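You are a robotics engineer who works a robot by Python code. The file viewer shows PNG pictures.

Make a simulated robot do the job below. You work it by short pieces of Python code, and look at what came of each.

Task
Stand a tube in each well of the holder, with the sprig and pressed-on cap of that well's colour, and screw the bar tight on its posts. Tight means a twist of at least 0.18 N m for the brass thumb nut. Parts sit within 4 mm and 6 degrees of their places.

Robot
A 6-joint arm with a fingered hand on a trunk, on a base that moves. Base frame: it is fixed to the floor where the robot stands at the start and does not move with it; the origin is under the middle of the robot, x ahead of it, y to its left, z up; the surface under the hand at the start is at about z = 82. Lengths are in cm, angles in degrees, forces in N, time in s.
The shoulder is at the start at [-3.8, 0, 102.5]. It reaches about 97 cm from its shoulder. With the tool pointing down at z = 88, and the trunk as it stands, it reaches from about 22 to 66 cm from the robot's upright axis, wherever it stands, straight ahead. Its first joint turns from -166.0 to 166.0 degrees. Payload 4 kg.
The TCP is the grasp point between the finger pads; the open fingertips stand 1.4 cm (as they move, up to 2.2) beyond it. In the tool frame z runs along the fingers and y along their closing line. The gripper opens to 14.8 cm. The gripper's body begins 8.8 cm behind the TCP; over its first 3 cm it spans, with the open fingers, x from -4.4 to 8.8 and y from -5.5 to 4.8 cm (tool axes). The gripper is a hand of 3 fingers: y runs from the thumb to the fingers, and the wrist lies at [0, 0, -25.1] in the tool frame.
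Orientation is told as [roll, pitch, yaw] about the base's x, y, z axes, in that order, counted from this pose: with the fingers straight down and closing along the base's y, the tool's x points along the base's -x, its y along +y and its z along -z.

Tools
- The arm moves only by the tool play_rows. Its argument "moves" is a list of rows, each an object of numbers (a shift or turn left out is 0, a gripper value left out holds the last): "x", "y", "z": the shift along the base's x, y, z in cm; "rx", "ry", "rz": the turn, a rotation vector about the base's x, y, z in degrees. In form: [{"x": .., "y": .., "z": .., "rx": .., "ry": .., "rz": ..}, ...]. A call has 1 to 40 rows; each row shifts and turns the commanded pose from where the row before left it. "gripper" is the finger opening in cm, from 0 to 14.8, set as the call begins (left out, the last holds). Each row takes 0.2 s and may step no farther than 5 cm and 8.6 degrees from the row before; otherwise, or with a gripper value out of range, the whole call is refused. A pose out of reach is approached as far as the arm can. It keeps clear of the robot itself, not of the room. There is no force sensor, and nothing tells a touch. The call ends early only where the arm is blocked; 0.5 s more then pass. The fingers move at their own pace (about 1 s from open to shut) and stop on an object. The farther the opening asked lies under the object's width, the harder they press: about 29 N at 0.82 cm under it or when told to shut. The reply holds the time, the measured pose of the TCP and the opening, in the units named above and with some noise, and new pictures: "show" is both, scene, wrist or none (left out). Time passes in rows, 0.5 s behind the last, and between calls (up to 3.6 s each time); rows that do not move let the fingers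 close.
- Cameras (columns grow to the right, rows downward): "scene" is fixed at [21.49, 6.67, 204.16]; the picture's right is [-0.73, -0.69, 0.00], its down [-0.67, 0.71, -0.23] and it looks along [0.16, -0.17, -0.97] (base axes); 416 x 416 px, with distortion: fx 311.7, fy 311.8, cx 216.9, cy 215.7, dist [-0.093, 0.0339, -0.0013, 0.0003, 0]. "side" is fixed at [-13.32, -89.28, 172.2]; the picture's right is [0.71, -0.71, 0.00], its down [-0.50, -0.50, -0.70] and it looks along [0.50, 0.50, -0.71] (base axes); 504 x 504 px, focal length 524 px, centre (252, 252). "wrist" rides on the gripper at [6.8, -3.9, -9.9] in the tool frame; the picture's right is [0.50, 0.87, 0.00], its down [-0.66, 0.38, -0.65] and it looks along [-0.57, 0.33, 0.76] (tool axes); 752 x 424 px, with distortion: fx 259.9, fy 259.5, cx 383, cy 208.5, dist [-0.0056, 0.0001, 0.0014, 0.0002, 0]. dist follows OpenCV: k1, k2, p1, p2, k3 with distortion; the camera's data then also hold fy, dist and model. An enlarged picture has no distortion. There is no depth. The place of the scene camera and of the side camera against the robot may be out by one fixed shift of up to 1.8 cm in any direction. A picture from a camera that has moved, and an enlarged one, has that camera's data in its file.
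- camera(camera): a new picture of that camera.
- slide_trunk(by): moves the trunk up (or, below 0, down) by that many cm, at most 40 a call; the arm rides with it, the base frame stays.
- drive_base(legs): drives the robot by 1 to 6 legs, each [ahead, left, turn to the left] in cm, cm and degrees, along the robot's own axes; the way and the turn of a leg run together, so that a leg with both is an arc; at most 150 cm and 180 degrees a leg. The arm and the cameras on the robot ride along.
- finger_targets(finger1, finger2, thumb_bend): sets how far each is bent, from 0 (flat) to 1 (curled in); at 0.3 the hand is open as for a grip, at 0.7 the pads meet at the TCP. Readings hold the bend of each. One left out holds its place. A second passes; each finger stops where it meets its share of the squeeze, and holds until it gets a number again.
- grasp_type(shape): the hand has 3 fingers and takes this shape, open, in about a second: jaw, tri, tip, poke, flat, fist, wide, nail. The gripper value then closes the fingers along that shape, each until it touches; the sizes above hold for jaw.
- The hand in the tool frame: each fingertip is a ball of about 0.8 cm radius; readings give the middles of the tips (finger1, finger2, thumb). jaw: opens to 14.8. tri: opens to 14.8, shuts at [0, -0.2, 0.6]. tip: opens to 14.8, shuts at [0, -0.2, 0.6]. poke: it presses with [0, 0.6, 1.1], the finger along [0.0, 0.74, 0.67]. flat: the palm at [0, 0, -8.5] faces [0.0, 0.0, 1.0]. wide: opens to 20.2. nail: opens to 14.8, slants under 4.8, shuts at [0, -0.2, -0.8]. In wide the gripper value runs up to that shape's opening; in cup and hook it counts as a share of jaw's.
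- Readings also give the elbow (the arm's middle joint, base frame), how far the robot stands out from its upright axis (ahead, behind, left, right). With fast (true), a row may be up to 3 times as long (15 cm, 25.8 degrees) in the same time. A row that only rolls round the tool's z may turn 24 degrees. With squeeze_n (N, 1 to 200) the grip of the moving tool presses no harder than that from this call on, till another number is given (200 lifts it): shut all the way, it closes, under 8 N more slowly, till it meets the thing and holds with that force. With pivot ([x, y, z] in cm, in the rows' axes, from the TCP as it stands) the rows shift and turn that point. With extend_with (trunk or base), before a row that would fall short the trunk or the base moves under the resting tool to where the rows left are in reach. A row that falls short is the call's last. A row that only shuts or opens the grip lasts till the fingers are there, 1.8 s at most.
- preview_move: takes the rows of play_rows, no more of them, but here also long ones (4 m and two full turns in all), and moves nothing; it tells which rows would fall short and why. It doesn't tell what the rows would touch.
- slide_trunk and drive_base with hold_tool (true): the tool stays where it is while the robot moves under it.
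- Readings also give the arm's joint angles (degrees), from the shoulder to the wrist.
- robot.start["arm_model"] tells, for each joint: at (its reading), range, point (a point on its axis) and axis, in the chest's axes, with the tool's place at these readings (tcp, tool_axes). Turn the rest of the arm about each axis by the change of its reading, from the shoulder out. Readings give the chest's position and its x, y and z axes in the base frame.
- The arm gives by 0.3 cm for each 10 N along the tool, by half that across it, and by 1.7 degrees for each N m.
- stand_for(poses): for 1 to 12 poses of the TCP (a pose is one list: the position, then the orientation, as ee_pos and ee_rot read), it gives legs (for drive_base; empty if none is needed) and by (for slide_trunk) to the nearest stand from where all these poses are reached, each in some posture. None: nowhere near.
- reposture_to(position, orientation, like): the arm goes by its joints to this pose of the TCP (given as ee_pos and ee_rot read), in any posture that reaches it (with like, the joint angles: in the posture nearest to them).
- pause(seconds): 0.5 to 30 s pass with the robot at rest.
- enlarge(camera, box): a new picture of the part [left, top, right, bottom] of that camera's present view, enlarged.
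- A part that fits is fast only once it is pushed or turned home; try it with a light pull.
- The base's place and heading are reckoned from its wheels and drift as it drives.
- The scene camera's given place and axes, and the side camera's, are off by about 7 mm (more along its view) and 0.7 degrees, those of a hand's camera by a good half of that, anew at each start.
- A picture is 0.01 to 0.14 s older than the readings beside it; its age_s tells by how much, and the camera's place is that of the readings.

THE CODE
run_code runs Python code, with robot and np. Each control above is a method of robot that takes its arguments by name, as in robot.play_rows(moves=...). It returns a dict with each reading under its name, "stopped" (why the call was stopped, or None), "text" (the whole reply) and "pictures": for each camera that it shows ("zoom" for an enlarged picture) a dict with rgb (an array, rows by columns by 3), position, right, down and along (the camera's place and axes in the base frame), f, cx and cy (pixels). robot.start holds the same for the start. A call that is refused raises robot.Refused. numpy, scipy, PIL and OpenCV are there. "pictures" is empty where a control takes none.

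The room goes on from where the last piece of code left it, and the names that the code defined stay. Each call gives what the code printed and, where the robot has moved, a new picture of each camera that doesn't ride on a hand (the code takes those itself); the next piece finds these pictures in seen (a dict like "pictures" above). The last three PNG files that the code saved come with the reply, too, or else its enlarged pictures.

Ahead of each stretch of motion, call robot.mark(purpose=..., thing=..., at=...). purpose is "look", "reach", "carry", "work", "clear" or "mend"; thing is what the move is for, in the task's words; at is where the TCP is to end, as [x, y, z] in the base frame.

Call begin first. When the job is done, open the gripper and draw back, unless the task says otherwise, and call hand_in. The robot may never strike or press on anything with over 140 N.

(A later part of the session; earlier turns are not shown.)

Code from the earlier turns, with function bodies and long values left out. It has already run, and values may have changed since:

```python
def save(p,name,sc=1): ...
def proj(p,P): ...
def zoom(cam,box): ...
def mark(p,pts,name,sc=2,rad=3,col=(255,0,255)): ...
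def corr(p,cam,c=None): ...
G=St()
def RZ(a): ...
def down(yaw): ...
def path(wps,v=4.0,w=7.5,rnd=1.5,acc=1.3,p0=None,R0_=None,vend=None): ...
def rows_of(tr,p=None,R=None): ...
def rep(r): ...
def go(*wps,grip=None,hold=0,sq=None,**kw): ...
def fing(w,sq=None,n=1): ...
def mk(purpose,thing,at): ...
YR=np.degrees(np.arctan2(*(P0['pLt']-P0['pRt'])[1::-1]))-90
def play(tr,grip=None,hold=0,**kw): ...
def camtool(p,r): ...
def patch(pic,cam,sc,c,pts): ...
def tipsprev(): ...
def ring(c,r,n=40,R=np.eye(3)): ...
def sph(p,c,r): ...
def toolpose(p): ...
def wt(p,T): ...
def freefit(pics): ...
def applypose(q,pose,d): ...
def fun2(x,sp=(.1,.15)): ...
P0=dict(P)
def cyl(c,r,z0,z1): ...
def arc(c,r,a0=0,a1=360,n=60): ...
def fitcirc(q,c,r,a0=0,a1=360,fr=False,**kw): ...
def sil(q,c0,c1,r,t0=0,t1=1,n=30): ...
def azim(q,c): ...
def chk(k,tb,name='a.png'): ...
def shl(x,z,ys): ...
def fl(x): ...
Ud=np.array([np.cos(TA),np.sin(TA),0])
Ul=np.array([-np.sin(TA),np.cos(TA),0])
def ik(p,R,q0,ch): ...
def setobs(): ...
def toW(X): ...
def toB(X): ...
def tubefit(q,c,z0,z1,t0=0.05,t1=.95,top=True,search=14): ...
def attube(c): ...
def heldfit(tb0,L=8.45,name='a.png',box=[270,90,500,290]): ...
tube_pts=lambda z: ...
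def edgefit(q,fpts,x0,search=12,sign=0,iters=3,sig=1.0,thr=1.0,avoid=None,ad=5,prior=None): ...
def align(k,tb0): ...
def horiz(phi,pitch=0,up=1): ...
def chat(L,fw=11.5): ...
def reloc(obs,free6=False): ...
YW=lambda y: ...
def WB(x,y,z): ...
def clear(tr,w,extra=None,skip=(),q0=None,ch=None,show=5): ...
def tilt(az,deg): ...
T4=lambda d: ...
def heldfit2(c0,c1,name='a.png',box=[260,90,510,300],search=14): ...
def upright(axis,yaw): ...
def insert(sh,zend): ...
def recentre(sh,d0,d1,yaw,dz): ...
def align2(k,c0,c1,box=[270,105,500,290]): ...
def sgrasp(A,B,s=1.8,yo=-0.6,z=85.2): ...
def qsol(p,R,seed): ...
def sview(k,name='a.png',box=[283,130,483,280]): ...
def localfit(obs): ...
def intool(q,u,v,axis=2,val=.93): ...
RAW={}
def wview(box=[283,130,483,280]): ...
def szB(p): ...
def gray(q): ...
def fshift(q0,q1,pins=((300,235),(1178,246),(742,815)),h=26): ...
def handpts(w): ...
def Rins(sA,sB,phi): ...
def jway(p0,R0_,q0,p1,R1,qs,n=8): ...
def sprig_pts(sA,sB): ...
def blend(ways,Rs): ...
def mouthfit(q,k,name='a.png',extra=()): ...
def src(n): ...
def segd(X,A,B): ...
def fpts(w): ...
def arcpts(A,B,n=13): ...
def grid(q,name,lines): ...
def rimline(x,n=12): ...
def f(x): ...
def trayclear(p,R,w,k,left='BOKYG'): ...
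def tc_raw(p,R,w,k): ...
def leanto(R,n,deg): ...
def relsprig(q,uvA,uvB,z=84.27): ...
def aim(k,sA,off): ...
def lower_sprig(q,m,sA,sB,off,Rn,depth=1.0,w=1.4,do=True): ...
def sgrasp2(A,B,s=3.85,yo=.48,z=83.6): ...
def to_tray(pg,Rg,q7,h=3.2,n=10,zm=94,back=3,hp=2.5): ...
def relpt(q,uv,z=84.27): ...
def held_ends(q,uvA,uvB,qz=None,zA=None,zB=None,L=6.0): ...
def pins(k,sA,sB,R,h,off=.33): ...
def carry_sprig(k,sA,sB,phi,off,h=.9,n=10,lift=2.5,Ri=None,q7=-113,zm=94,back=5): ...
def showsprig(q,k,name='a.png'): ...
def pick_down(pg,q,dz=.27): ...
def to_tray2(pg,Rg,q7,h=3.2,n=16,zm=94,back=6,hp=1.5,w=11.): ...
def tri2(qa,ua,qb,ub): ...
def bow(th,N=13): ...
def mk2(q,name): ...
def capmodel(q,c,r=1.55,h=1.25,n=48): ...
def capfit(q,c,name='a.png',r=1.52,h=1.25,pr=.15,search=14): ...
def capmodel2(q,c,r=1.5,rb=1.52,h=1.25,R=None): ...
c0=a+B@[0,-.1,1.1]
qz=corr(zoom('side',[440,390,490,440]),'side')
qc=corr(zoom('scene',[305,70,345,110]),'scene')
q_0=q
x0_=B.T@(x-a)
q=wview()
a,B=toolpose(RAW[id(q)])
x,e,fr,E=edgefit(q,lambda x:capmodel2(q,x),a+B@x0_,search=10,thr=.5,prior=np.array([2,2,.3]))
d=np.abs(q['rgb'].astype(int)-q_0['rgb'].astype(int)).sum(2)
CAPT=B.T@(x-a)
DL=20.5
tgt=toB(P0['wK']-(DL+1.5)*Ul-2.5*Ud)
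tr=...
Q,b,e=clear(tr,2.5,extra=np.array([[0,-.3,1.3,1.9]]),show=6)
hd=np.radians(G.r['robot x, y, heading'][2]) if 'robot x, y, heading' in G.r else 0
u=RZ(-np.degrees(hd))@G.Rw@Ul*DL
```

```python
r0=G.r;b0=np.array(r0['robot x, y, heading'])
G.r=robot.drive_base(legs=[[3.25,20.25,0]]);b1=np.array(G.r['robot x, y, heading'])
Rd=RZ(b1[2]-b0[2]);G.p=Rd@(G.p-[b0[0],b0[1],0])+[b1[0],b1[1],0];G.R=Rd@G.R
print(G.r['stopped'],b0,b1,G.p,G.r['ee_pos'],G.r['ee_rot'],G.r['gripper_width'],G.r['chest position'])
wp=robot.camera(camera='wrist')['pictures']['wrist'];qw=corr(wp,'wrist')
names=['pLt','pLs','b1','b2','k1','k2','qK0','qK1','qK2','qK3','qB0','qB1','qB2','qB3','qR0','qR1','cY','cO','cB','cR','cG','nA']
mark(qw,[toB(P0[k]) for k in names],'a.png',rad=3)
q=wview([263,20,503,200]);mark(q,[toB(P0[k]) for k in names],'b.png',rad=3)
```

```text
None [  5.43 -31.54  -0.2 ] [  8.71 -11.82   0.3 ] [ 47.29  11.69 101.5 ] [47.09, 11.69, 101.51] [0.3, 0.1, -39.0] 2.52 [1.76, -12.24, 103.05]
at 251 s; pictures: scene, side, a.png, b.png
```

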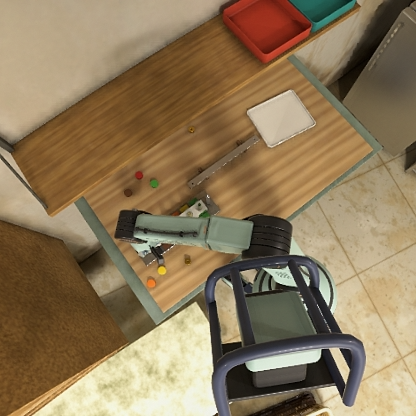

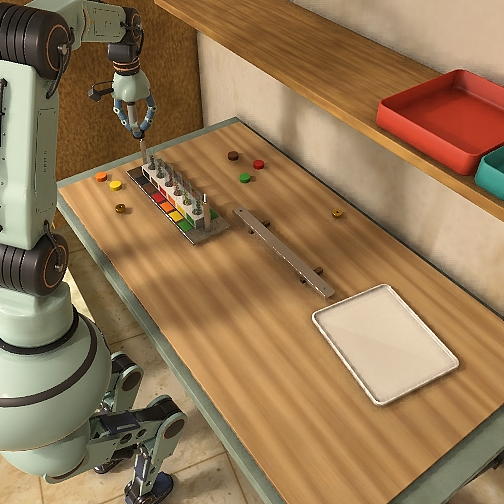

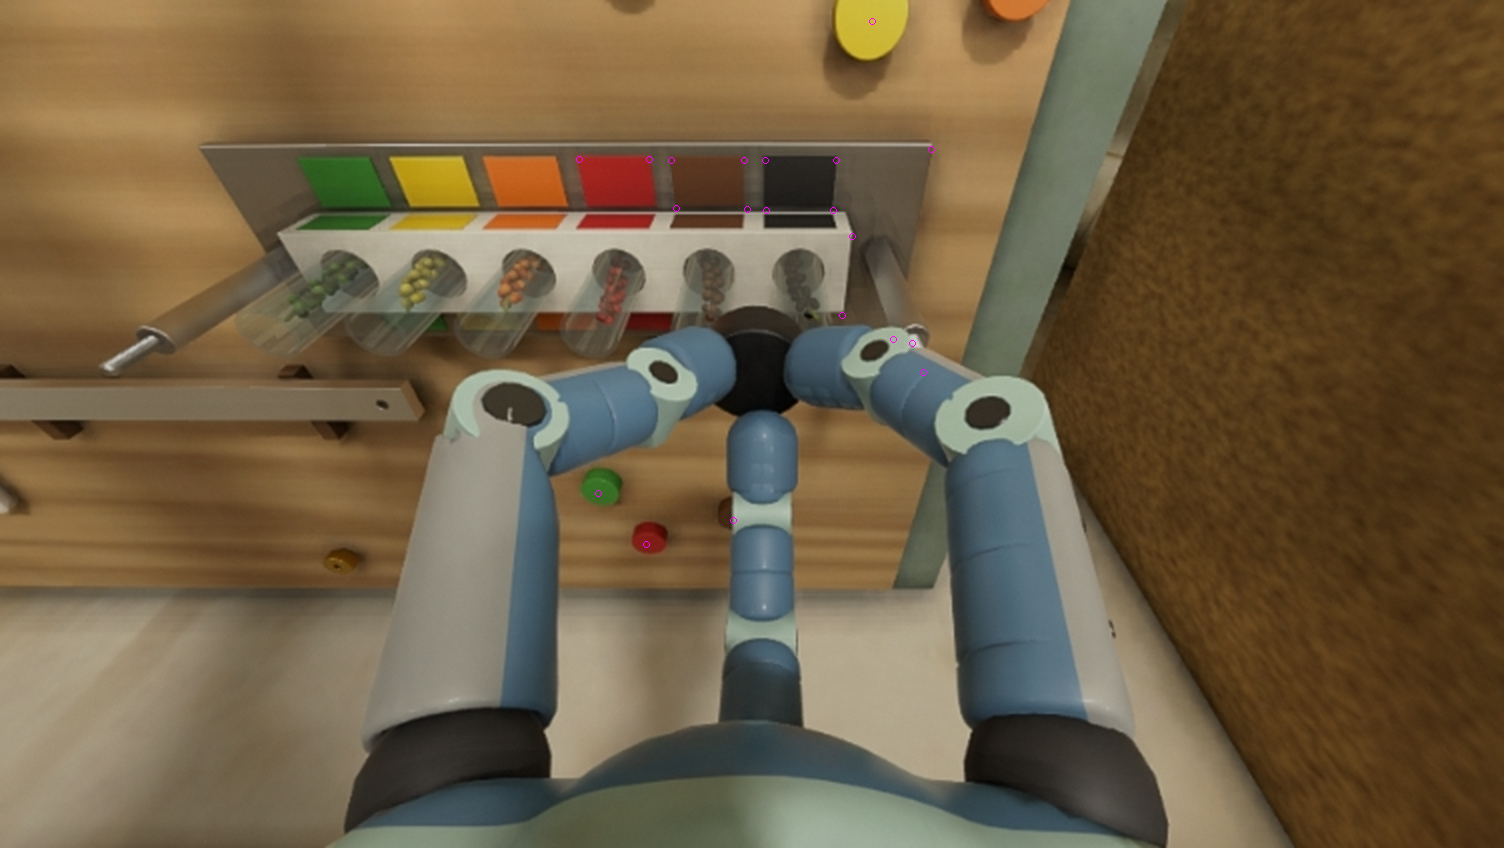

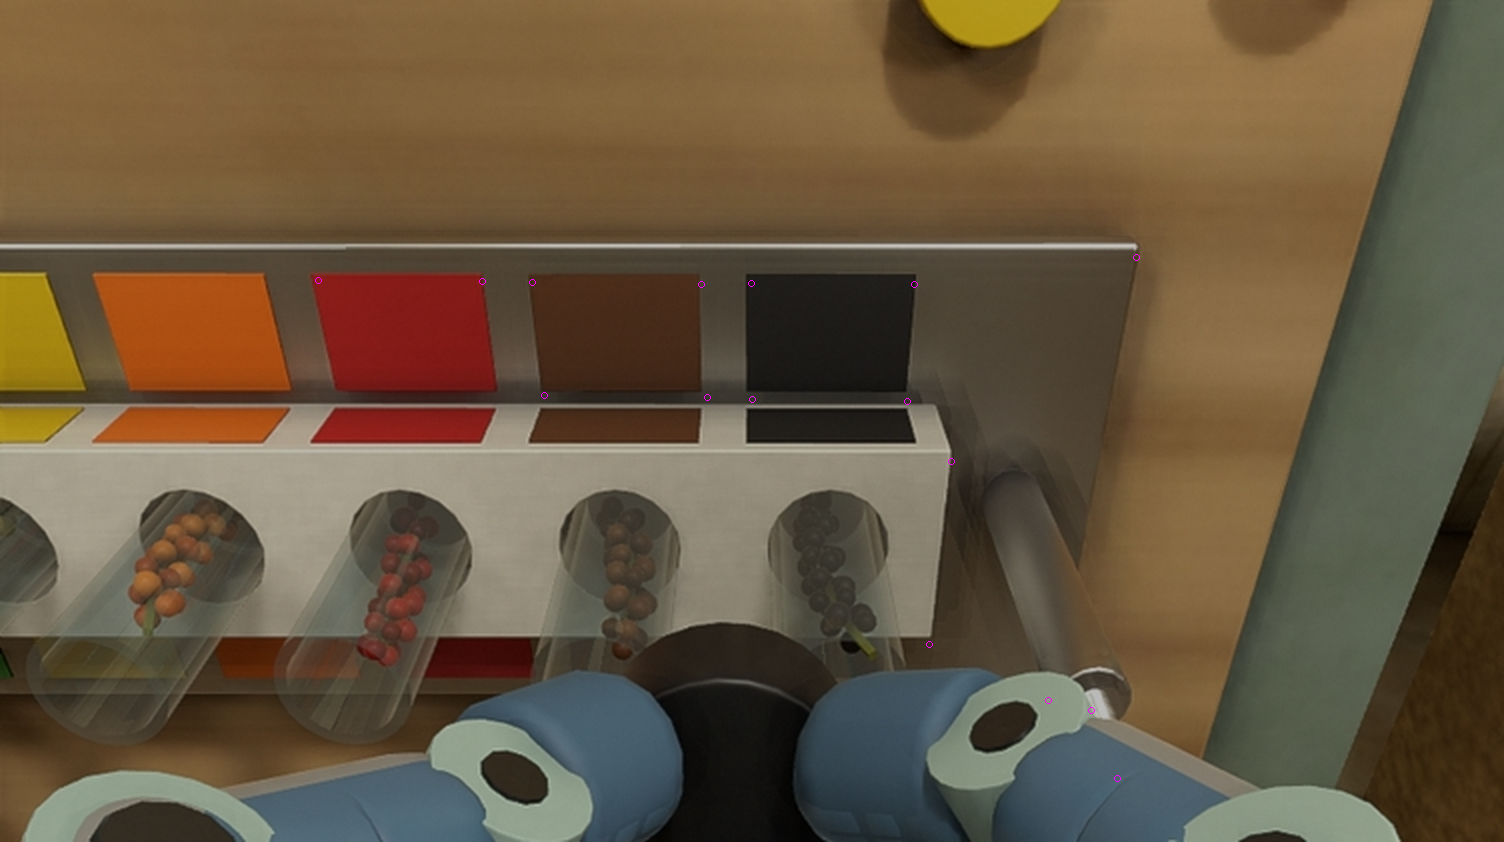

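```python
ob=[(q,k,u/2,v/2) for k,u,v in [('b1',1137,246),('k1',950,450),('k2',932,635),('qK0',746,275),('qK1',916,275),('qK2',908,391),('qK3',746,391),('qB0',529,275),('qB1',700,275),('qB2',700,391),('qB3',541,391),('qR0',312,274),('qR1',482,274),('wK',828,543),('wB',620,543),('wR',411,543),('wO',202,543)]]
ob+=[(qw,k,u/2,v/2) for k,u,v in [('pRt',107,367),('h1',382,405),('cG',601,490),('cR',650,540),('nB',341,563),('k3',279,233),('cY',871,19)]]
old=(G.Rw.copy(),G.tw.copy());Rw,tw=reloc(ob)
print('wK old',toB(P0['wK']));G.Rw,G.tw=Rw,tw;print('wK new',toB(P0['wK']),'yaw',YW(0))
a,B=toolpose(RAW[id(q)]);print('pic tool - cmd',a-G.p)
qz=corr(zoom('side',[115,105,175,175]),'side');save(qz,'a.png',2)
```

```text
drift [-0.47  0.71  0.59 -0.24] [0.08 0.01 0.08 0.08 0.09 0.06 0.12 0.05 0.02 0.16 0.1  0.13 0.02 0.06
 0.05 0.06 0.08 0.11 0.16 0.09 0.18 0.2  0.03 0.07]
wK old [50.28 12.93 87.34]
wK new [50.14 12.93 87.34] yaw 0.5909109616757326
pic tool - cmd [-0.4  -0.06  0.08]
at 251 s; pictures: a.png
```

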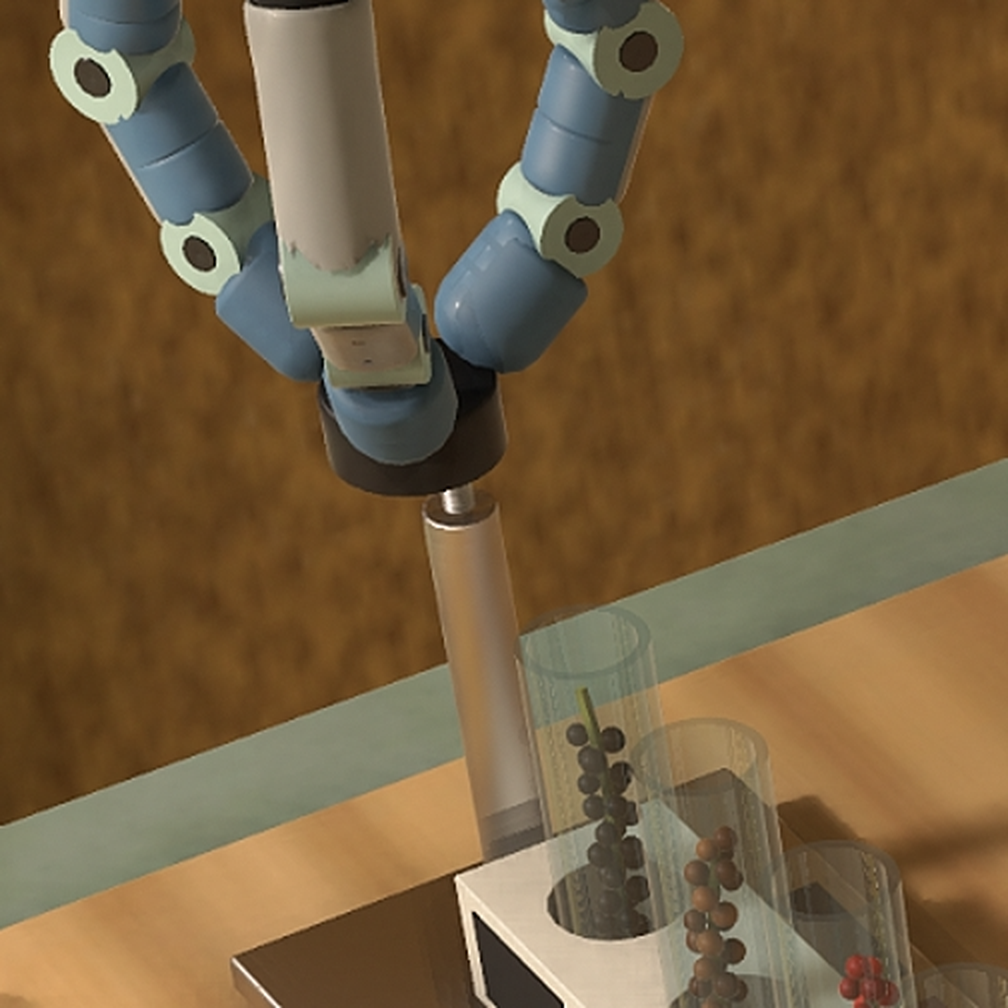

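```python
def capsil(q,c,ax=None,r=1.52,h=1.25,top=True,span=80):
    o=np.array(q['position']);az=np.degrees(np.arctan2(o[1]-c[1],o[0]-c[0]));c=np.array(c,float)
    parts=[arc(c-[0,0,h],r,az-span,az+span,30)]
    if top: parts+=[arc(c,r-.02,az-25,az+25,8)]
    else: parts+=[sil(q,c-[0,0,h],c,r,.1,.8,8)]
    return np.vstack([p[0] for p in parts]),np.vstack([p[1] for p in parts])
def lat(q,X):
    d=(np.array(X)-q['position'])*[1,1,0];d/=np.linalg.norm(d);return d,np.array([-d[1],d[0],0])
def tubelat(q,m,w,t0=.25,t1=.85,search=8):
    "fit the tube's two silhouette lines; returns the mouth centre, moved only sideways to the view"
    d,n=lat(q,m);best=None
    for s0 in(-.25,0,.25):
        f=lambda x:sil(q,w+n*(x[0]+x[1]),m+n*x[0],1.22+x[2],t0,t1,30)
        x,e,fr,E=edgefit(q,f,[s0,0,0],search=search,thr=.25,prior=np.array([2,.3,.02]))
        if best is None or fr>best[2]: best=(x,e,fr,f(x)[0])
    return m+n*best[0][0],best
def cap_align(k,cT,wbox=[303,110,463,260],hid=False):
    q=wview(wbox);a,B=toolpose(RAW[id(q)])
    m0=np.r_[toB(P0['w'+k])[:2],93.0];w0=toB(P0['w'+k])
    cw,e,fr,E=edgefit(q,lambda x:capsil(q,x,span=50),a+B@cT,search=8,thr=.5,prior=np.array([2,2,.05]))
    mw,bw=tubelat(q,m0,w0,.3,.8);dw,nw=lat(q,m0)
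    mark(q,np.vstack([capsil(q,cw,span=50)[0],bw[3],arc(mw,1.22)[0]]),'a.png',rad=1)
    u,v=proj(SIDE,toW(m0));z=zoom('side',[u-20,v-20,u+20,v+20]);qs=szB(corr(z,'side'))
    ms,bs=tubelat(qs,m0,w0,.35,.95);ds,ns=lat(qs,m0)
    cs,e2,fr2,E=edgefit(qs,lambda x:capsil(qs,cw+x[0]*ns+[0,0,x[1]],top=False),[0,0],search=22,thr=.8,iters=4);cs=cw+cs[0]*ns+[0,0,cs[1]]
    mark(qs,np.vstack([capsil(qs,cs,top=False)[0],bs[3],arc(ms,1.22)[0]]),'b.png',rad=1)
    d=np.linalg.solve(np.array([nw[:2],ns[:2]]),[(mw-cw)@nw,(ms-cs)@ns])
    print('cap in tool',B.T@(cw-a),'fit',round(e,2),round(fr,2),'| tube w',bw[0],round(bw[2],2),'| tube s',bs[0],round(bs[2],2),'| cap s',cs-cw,round(fr2,2))
    print('lateral wrist %.3f side %.3f'%((mw-cw)@nw,(ms-cs)@ns),'move',d,'cap bottom z %.2f / %.2f'%(cw[2]-1.25,cs[2]-1.25),'pic-cmd',a-G.p)
    return np.r_[d,0],q,qs
SIDE=corr(robot.camera(camera='side')['pictures']['side'],'side')
Rg=down(YW(YR-30));ho=np.r_[toB(P0['wK'])[:2],93.5+1.25]-Rg@CAPT+[.1,0,0]
tr=path([(ho+[0,0,2.5],Rg,2),(ho,None,1)],rnd=1.);clear(tr,2.5)
mk('carry','black cap',ho-[0,0,1.5]);play(tr)
d,q,qs=cap_align('K',CAPT)
```

```text
6 rows; ikerr 0.00 far 56.0 qmin [-32.  11.  91.  -6.  61. -17.] qmax [-31.  17.  94.  -6.  67. -17.] dq 2.6 [('studL', (0.45, 5)), ('tK', (1.37, 5)), ('postL', (1.38, 5)), ('tB', (1.89, 5)), ('tR', (4.84, 5))]
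t 252.4 pos [50.29, 13.23, 95.86] err [-0.22  0.12  0.07] [ 0.22 -0.05 -0.36] w 2.52 q [-31.1, 16.8, 0.0, 92.8, -6.1, 61.1, -17.2]  
cap in tool [ 0.08 -0.31  1.03] fit 0.16 0.76 | tube w [0.05 0.02 0.02] 0.95 | tube s [-0.08  0.    0.02] 1.0 | cap s [ 0.04 -0.03 -0.16] 0.93
lateral wrist 0.069 side -0.225 move [0.28 0.02] cap bottom z 93.73 / 93.57 pic-cmd [-0.34  0.02  0.22]
at 252 s; pictures: scene, side, a.png, b.png
```

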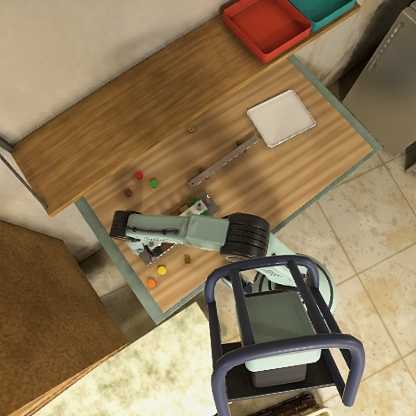

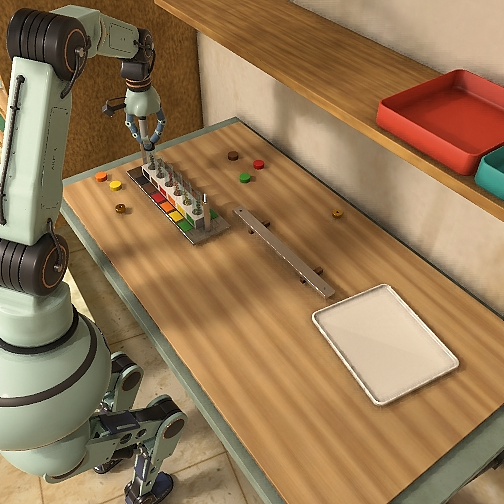

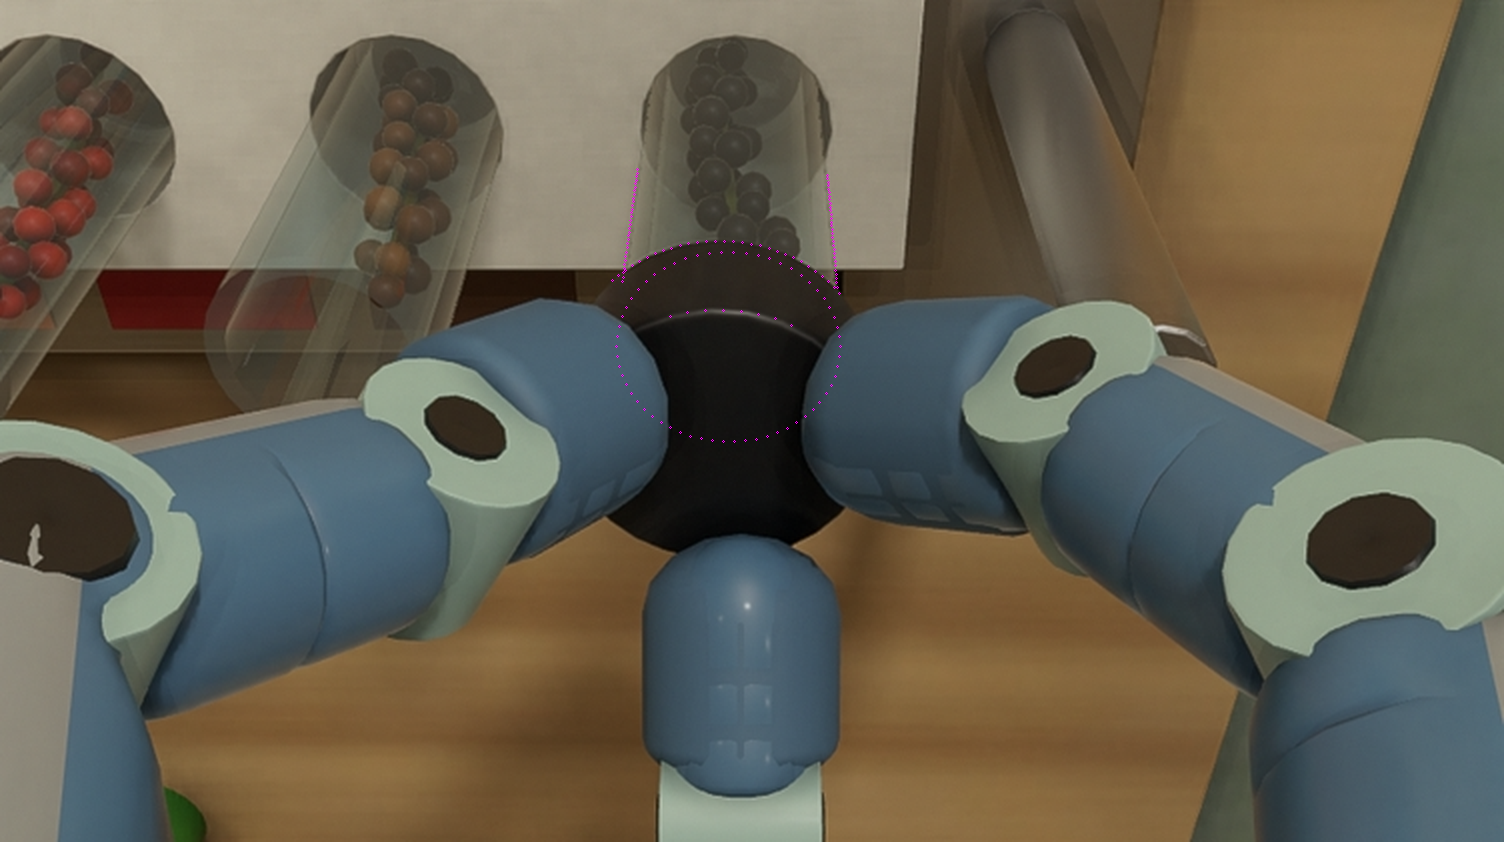

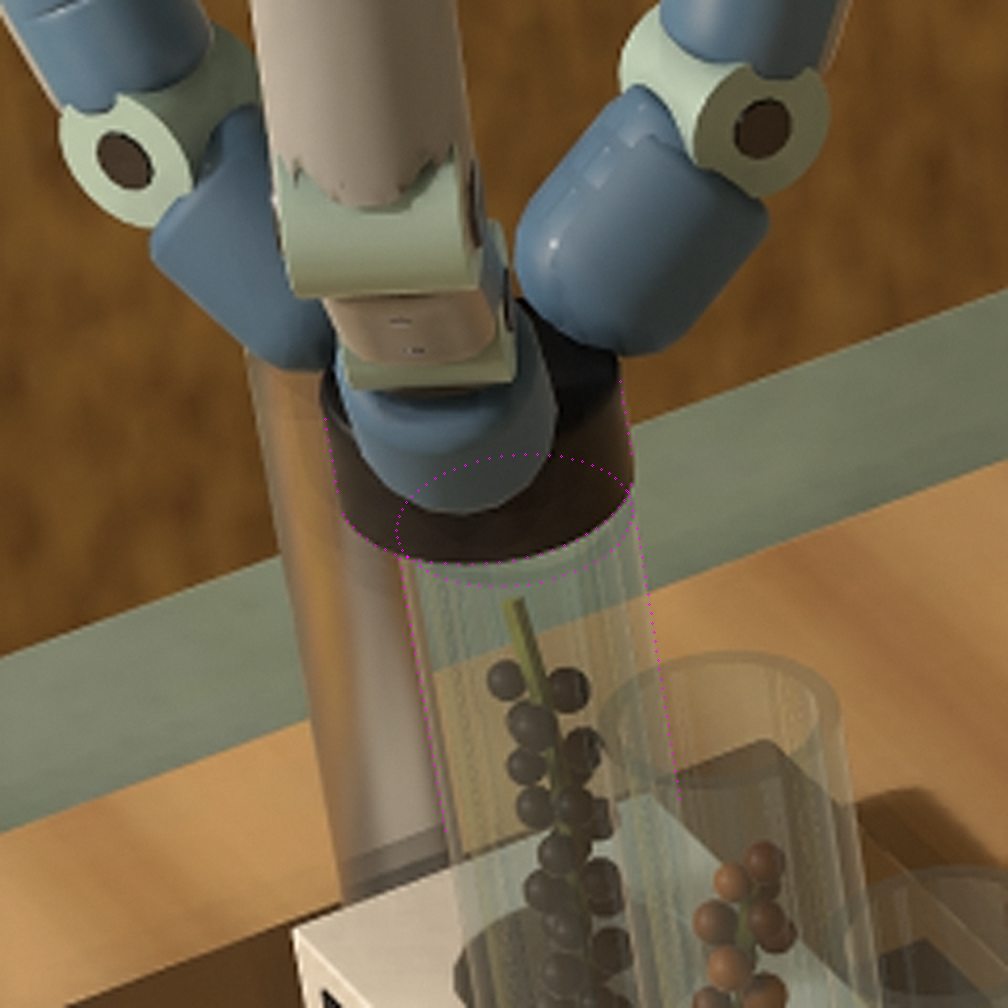

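```python
play([(G.p+.6*d-[0,0,.12],G.R),(G.p+d-[0,0,.3],G.R)])
d,q,qs=cap_align('K',CAPT)
```

```text
t 253.1 pos [50.6, 13.31, 95.57] err [-0.19  0.19  0.08] [ 0.22 -0.05 -0.36] w 2.52 q [-30.9, 17.5, 0.0, 92.2, -6.1, 61.0, -17.3]  
cap in tool [ 0.08 -0.3   1.03] fit 0.18 0.87 | tube w [0.08 0.01 0.  ] 1.02 | tube s [-0.08  0.    0.02] 1.03 | cap s [-0.03  0.02 -0.11] 0.98
lateral wrist -0.139 side 0.000 move [-0.08 -0.13] cap bottom z 93.36 / 93.25 pic-cmd [-0.15  0.15  0.16]
at 253 s; pictures: scene, side, a.png, b.png
```

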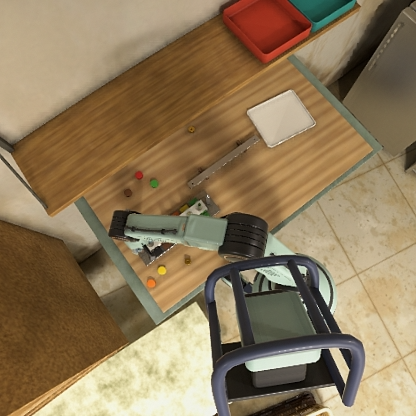

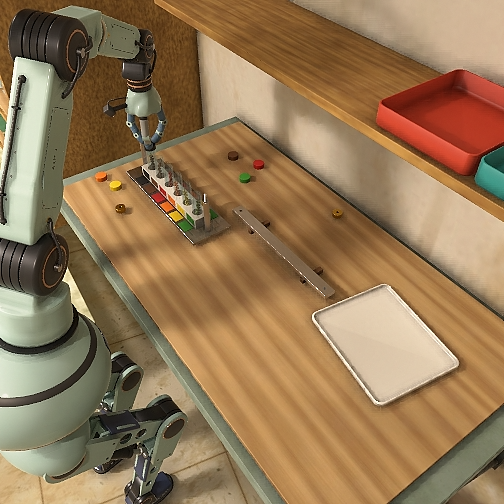

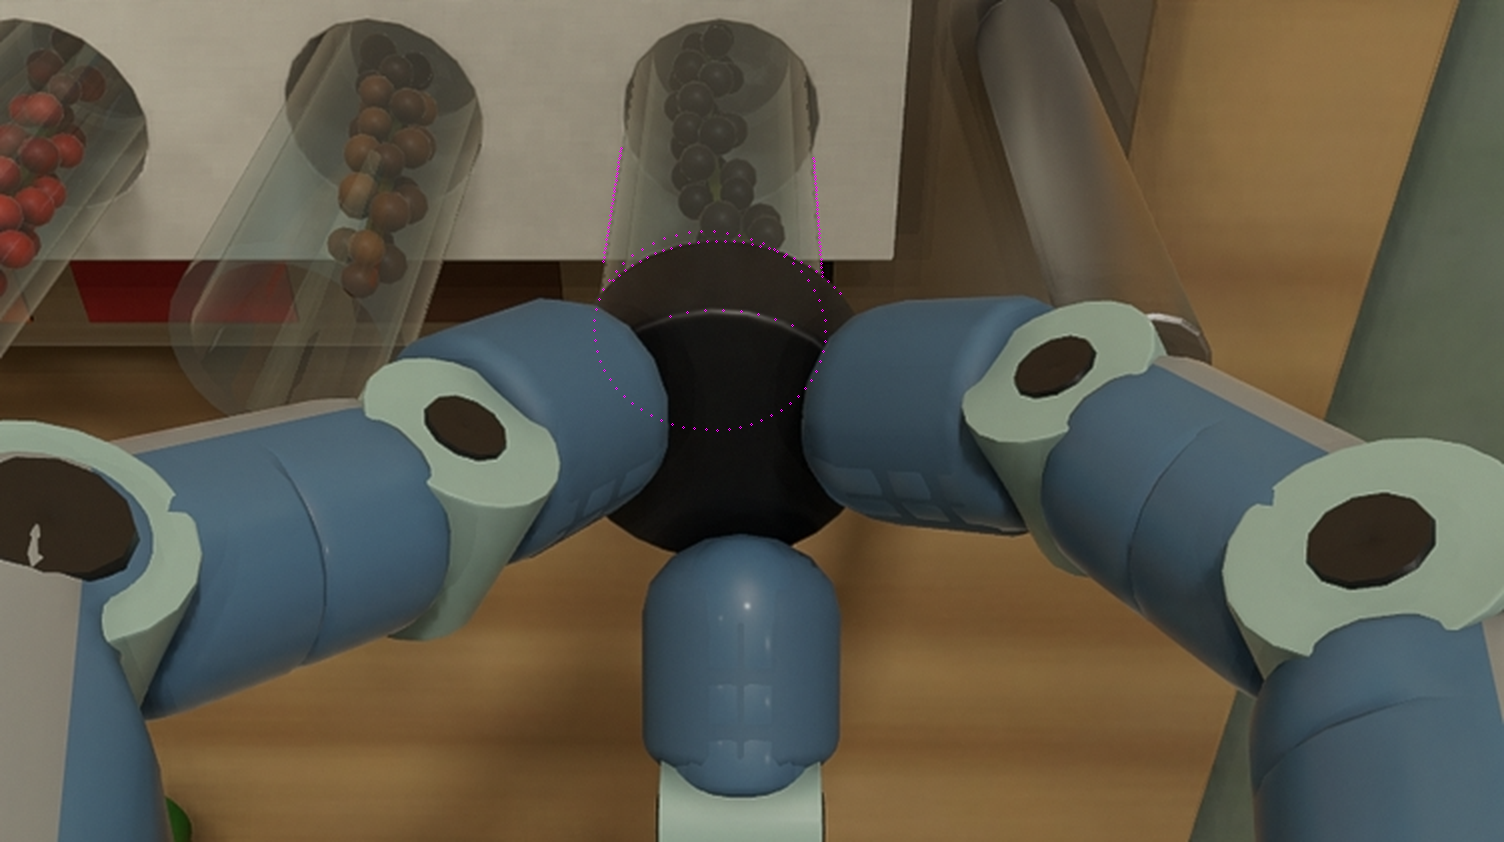

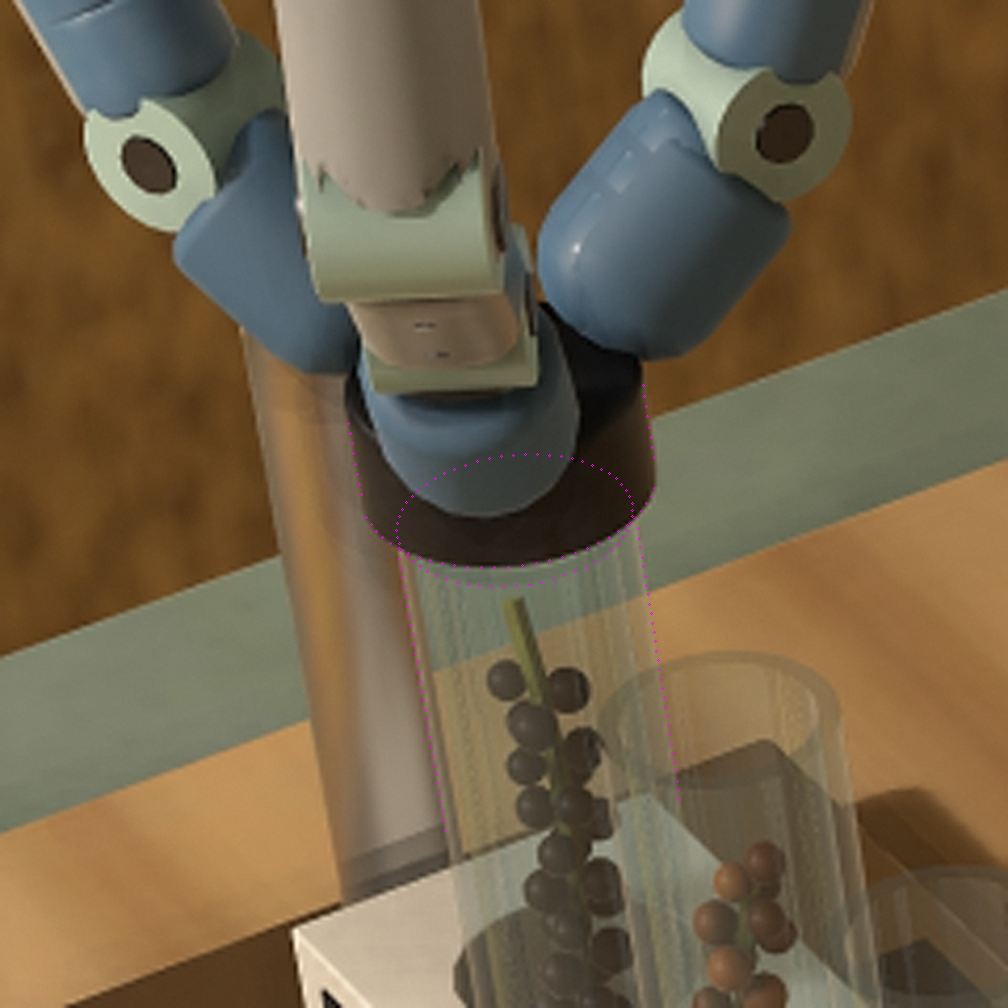

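```python
play([(G.p+.85*d-[0,0,.08],G.R),(G.p+.85*d-[0,0,.2],G.R)])
d,q,qs=cap_align('K',CAPT)
```

```text
t 253.8 pos [50.42, 13.18, 95.43] err [-0.3   0.16  0.14] [ 0.22 -0.05 -0.36] w 2.52 q [-30.9, 17.2, 0.0, 93.0, -6.1, 60.5, -17.3]  
cap in tool [ 0.08 -0.3   1.03] fit 0.12 0.82 | tube w [0.05 0.02 0.01] 0.93 | tube s [-0.09  0.01  0.02] 0.97 | cap s [-0.03  0.02 -0.03] 0.98
lateral wrist 0.093 side -0.077 move [0.13 0.07] cap bottom z 93.13 / 93.11 pic-cmd [-0.31  0.04  0.12]
at 254 s; pictures: scene, side, a.png, b.png
```

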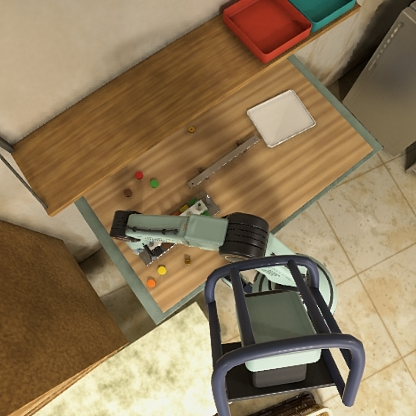

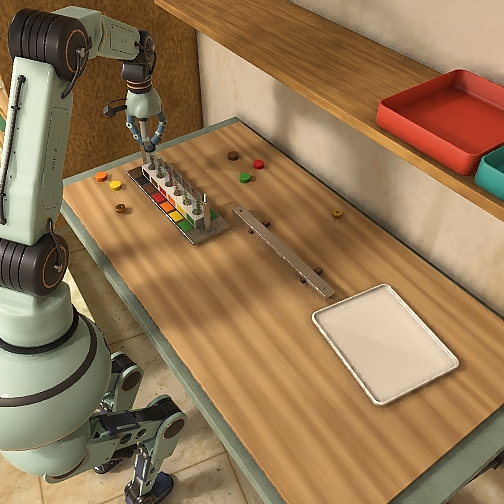

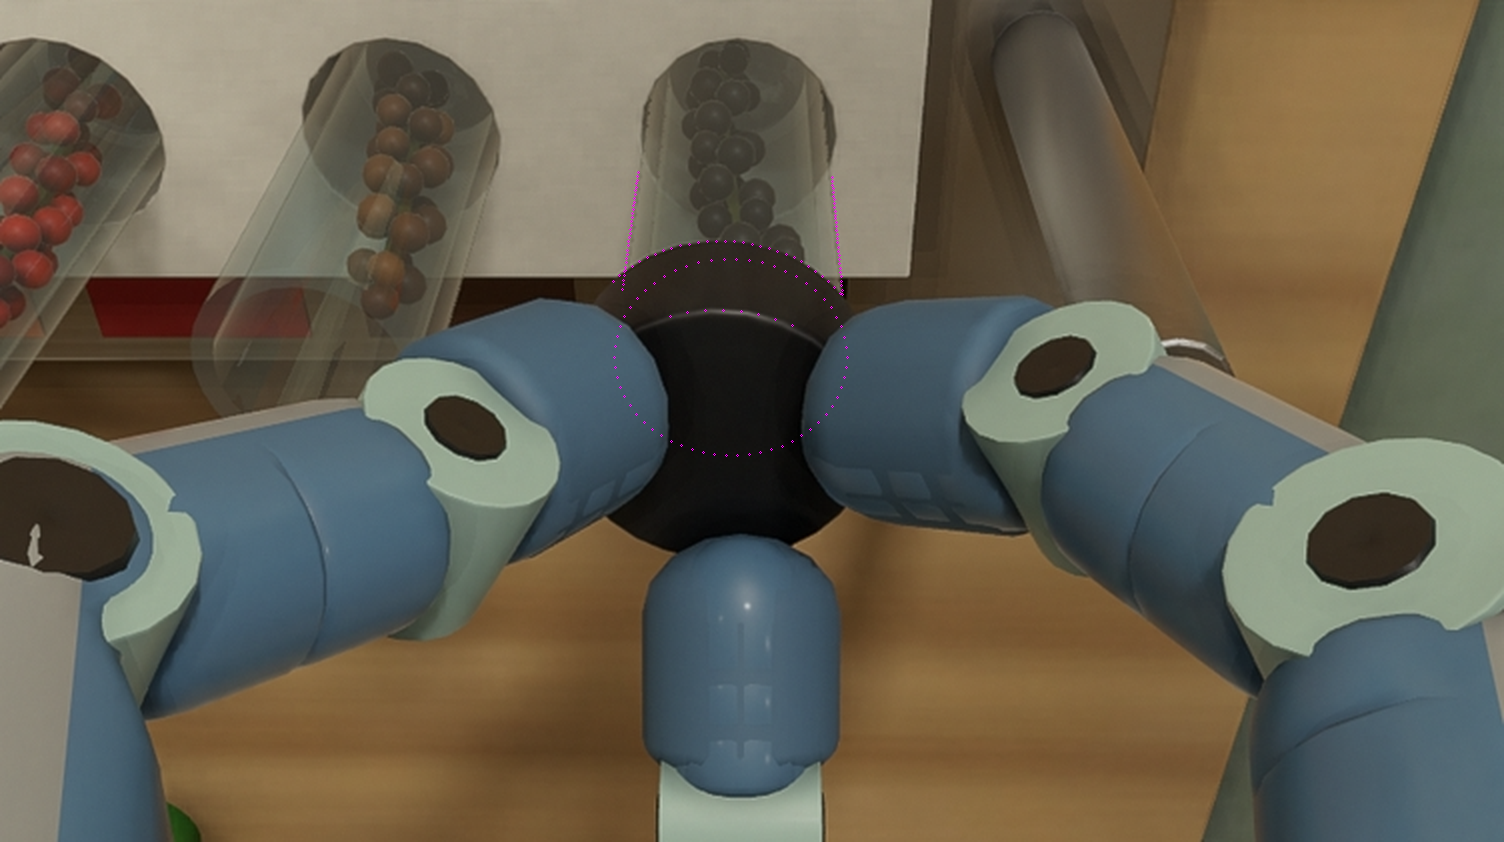

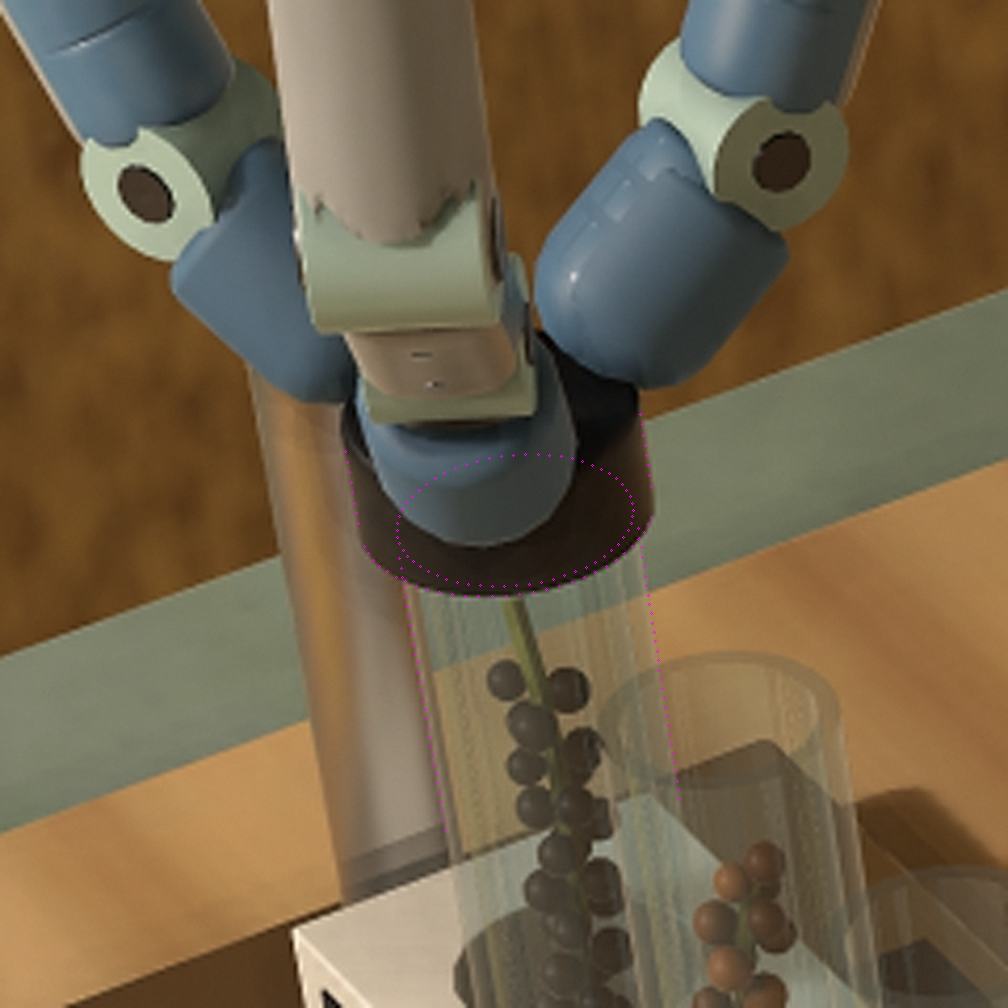

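```python
p1=G.p+d*[.85,.9,0]
mk('work','black cap',p1-[0,0,1.2])
play([(p1+[0,0,.3],G.R),(p1+[0,0,.1],G.R),(p1-[0,0,.12],G.R),(p1-[0,0,.33],G.R),(p1-[0,0,.55],G.R)])
d,q,qs=cap_align('K',CAPT);print(G.r['fingertips'])
```

```text
t 255.3 pos [50.58, 13.21, 94.94] err [-0.26  0.13  0.2 ] [ 0.22 -0.05 -0.36] w 2.52 q [-30.9, 17.8, 0.0, 93.0, -6.2, 59.8, -17.3]  
cap in tool [ 0.08 -0.3   1.03] fit 0.09 0.84 | tube w [0.17 0.01 0.03] 0.82 | tube s [-0.09  0.01  0.02] 0.83 | cap s [ 0.11 -0.07 -0.08] 1.0
lateral wrist -0.050 side -0.041 move [ 0.02 -0.05] cap bottom z 92.62 / 92.54 pic-cmd [-0.42  0.24  0.17]
[[1.35, 0.67, 0.44], [-1.27, 0.7, 0.38], [-0.07, -1.63, 0.4]]
at 255 s; pictures: scene, side, a.png, b.png
```

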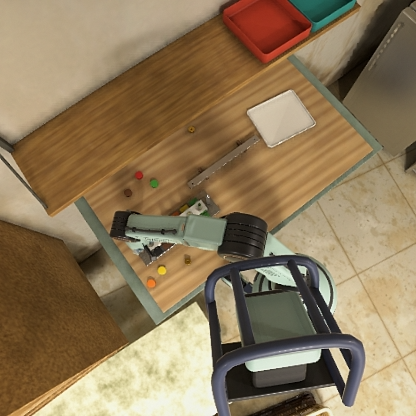

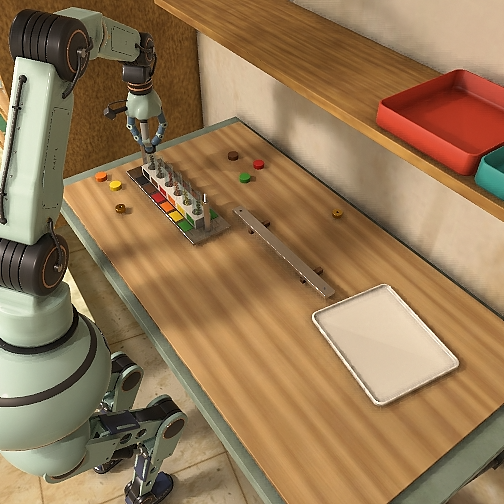

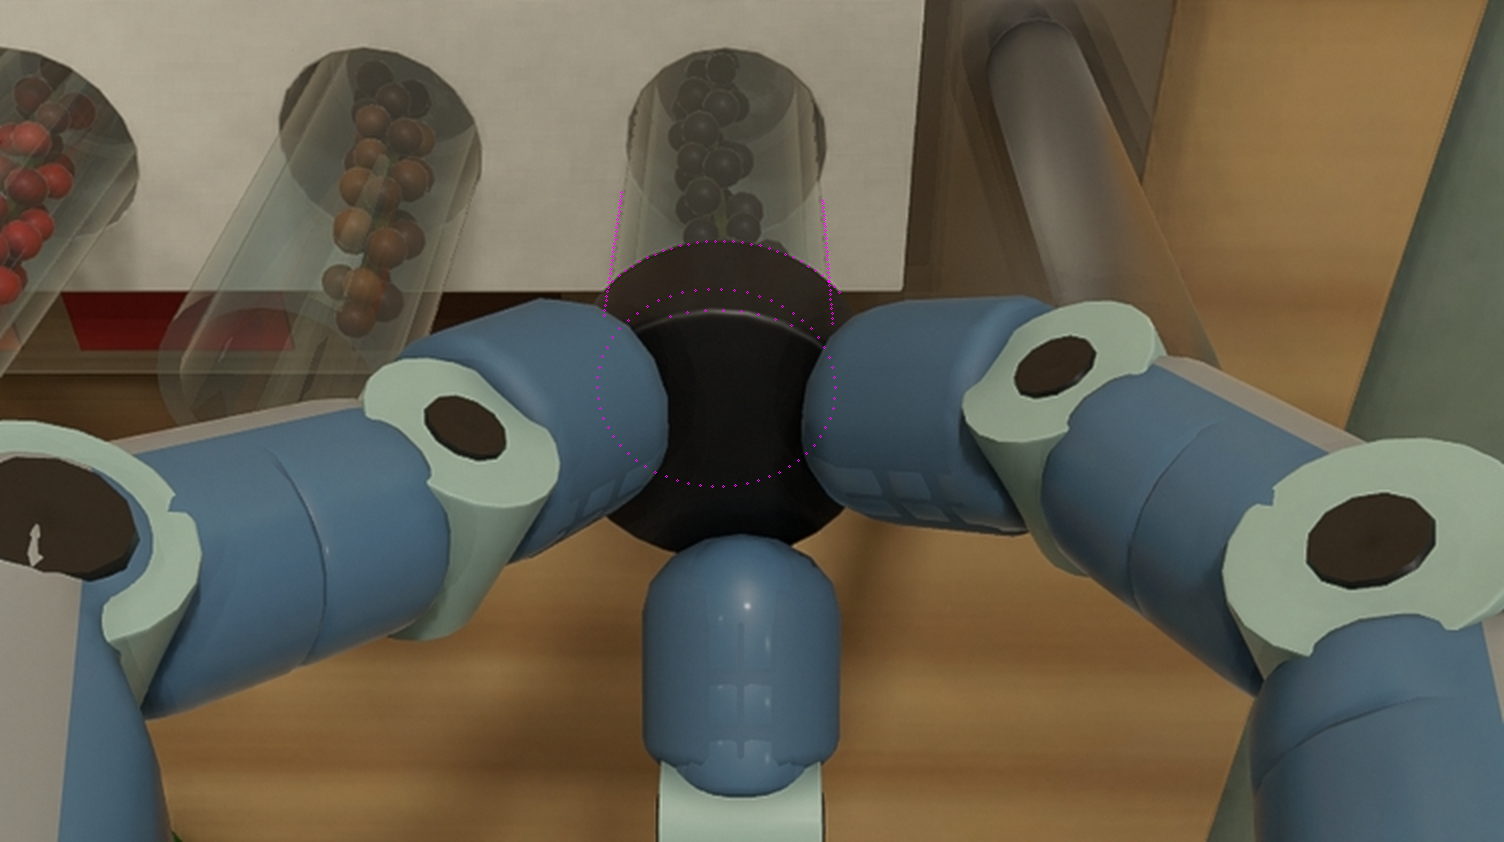

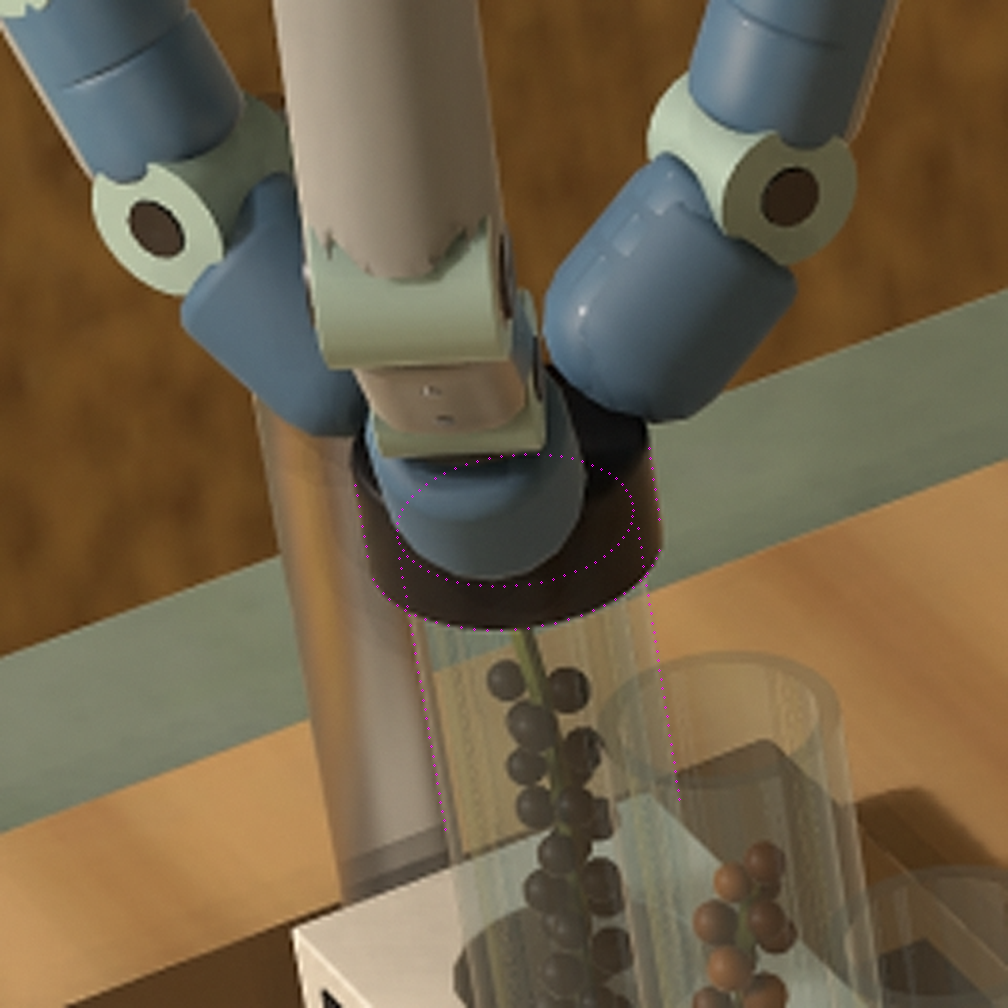

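```python
z0=G.p[2]
play([(G.p-[0,0,.26*i],G.R) for i in range(1,6)])
print(G.r['fingertips'])
d,q,qs=cap_align('K',CAPT)
```

```text
t 256.4 pos [50.66, 13.13, 94.3] err [-0.18  0.05  0.86] [ 0.45 -0.24 -0.36] w 2.61 q [-30.7, 18.1, 0.0, 93.5, -6.3, 58.8, -17.2]  
[[1.35, 0.67, 0.44], [-1.27, 0.7, 0.38], [-0.07, -1.63, 0.4]]
cap in tool [ 0.06 -0.3   1.03] fit 0.05 0.87 | tube w [0.   0.04 0.02] 0.63 | tube s [-0.16  0.   -0.05] 0.77 | cap s [ 0.04 -0.02  0.08] 1.0
lateral wrist -0.019 side -0.066 move [ 0.06 -0.03] cap bottom z 92.00 / 92.08 pic-cmd [-0.4   0.05  0.85]
at 256 s; pictures: scene, side, a.png, b.png
```

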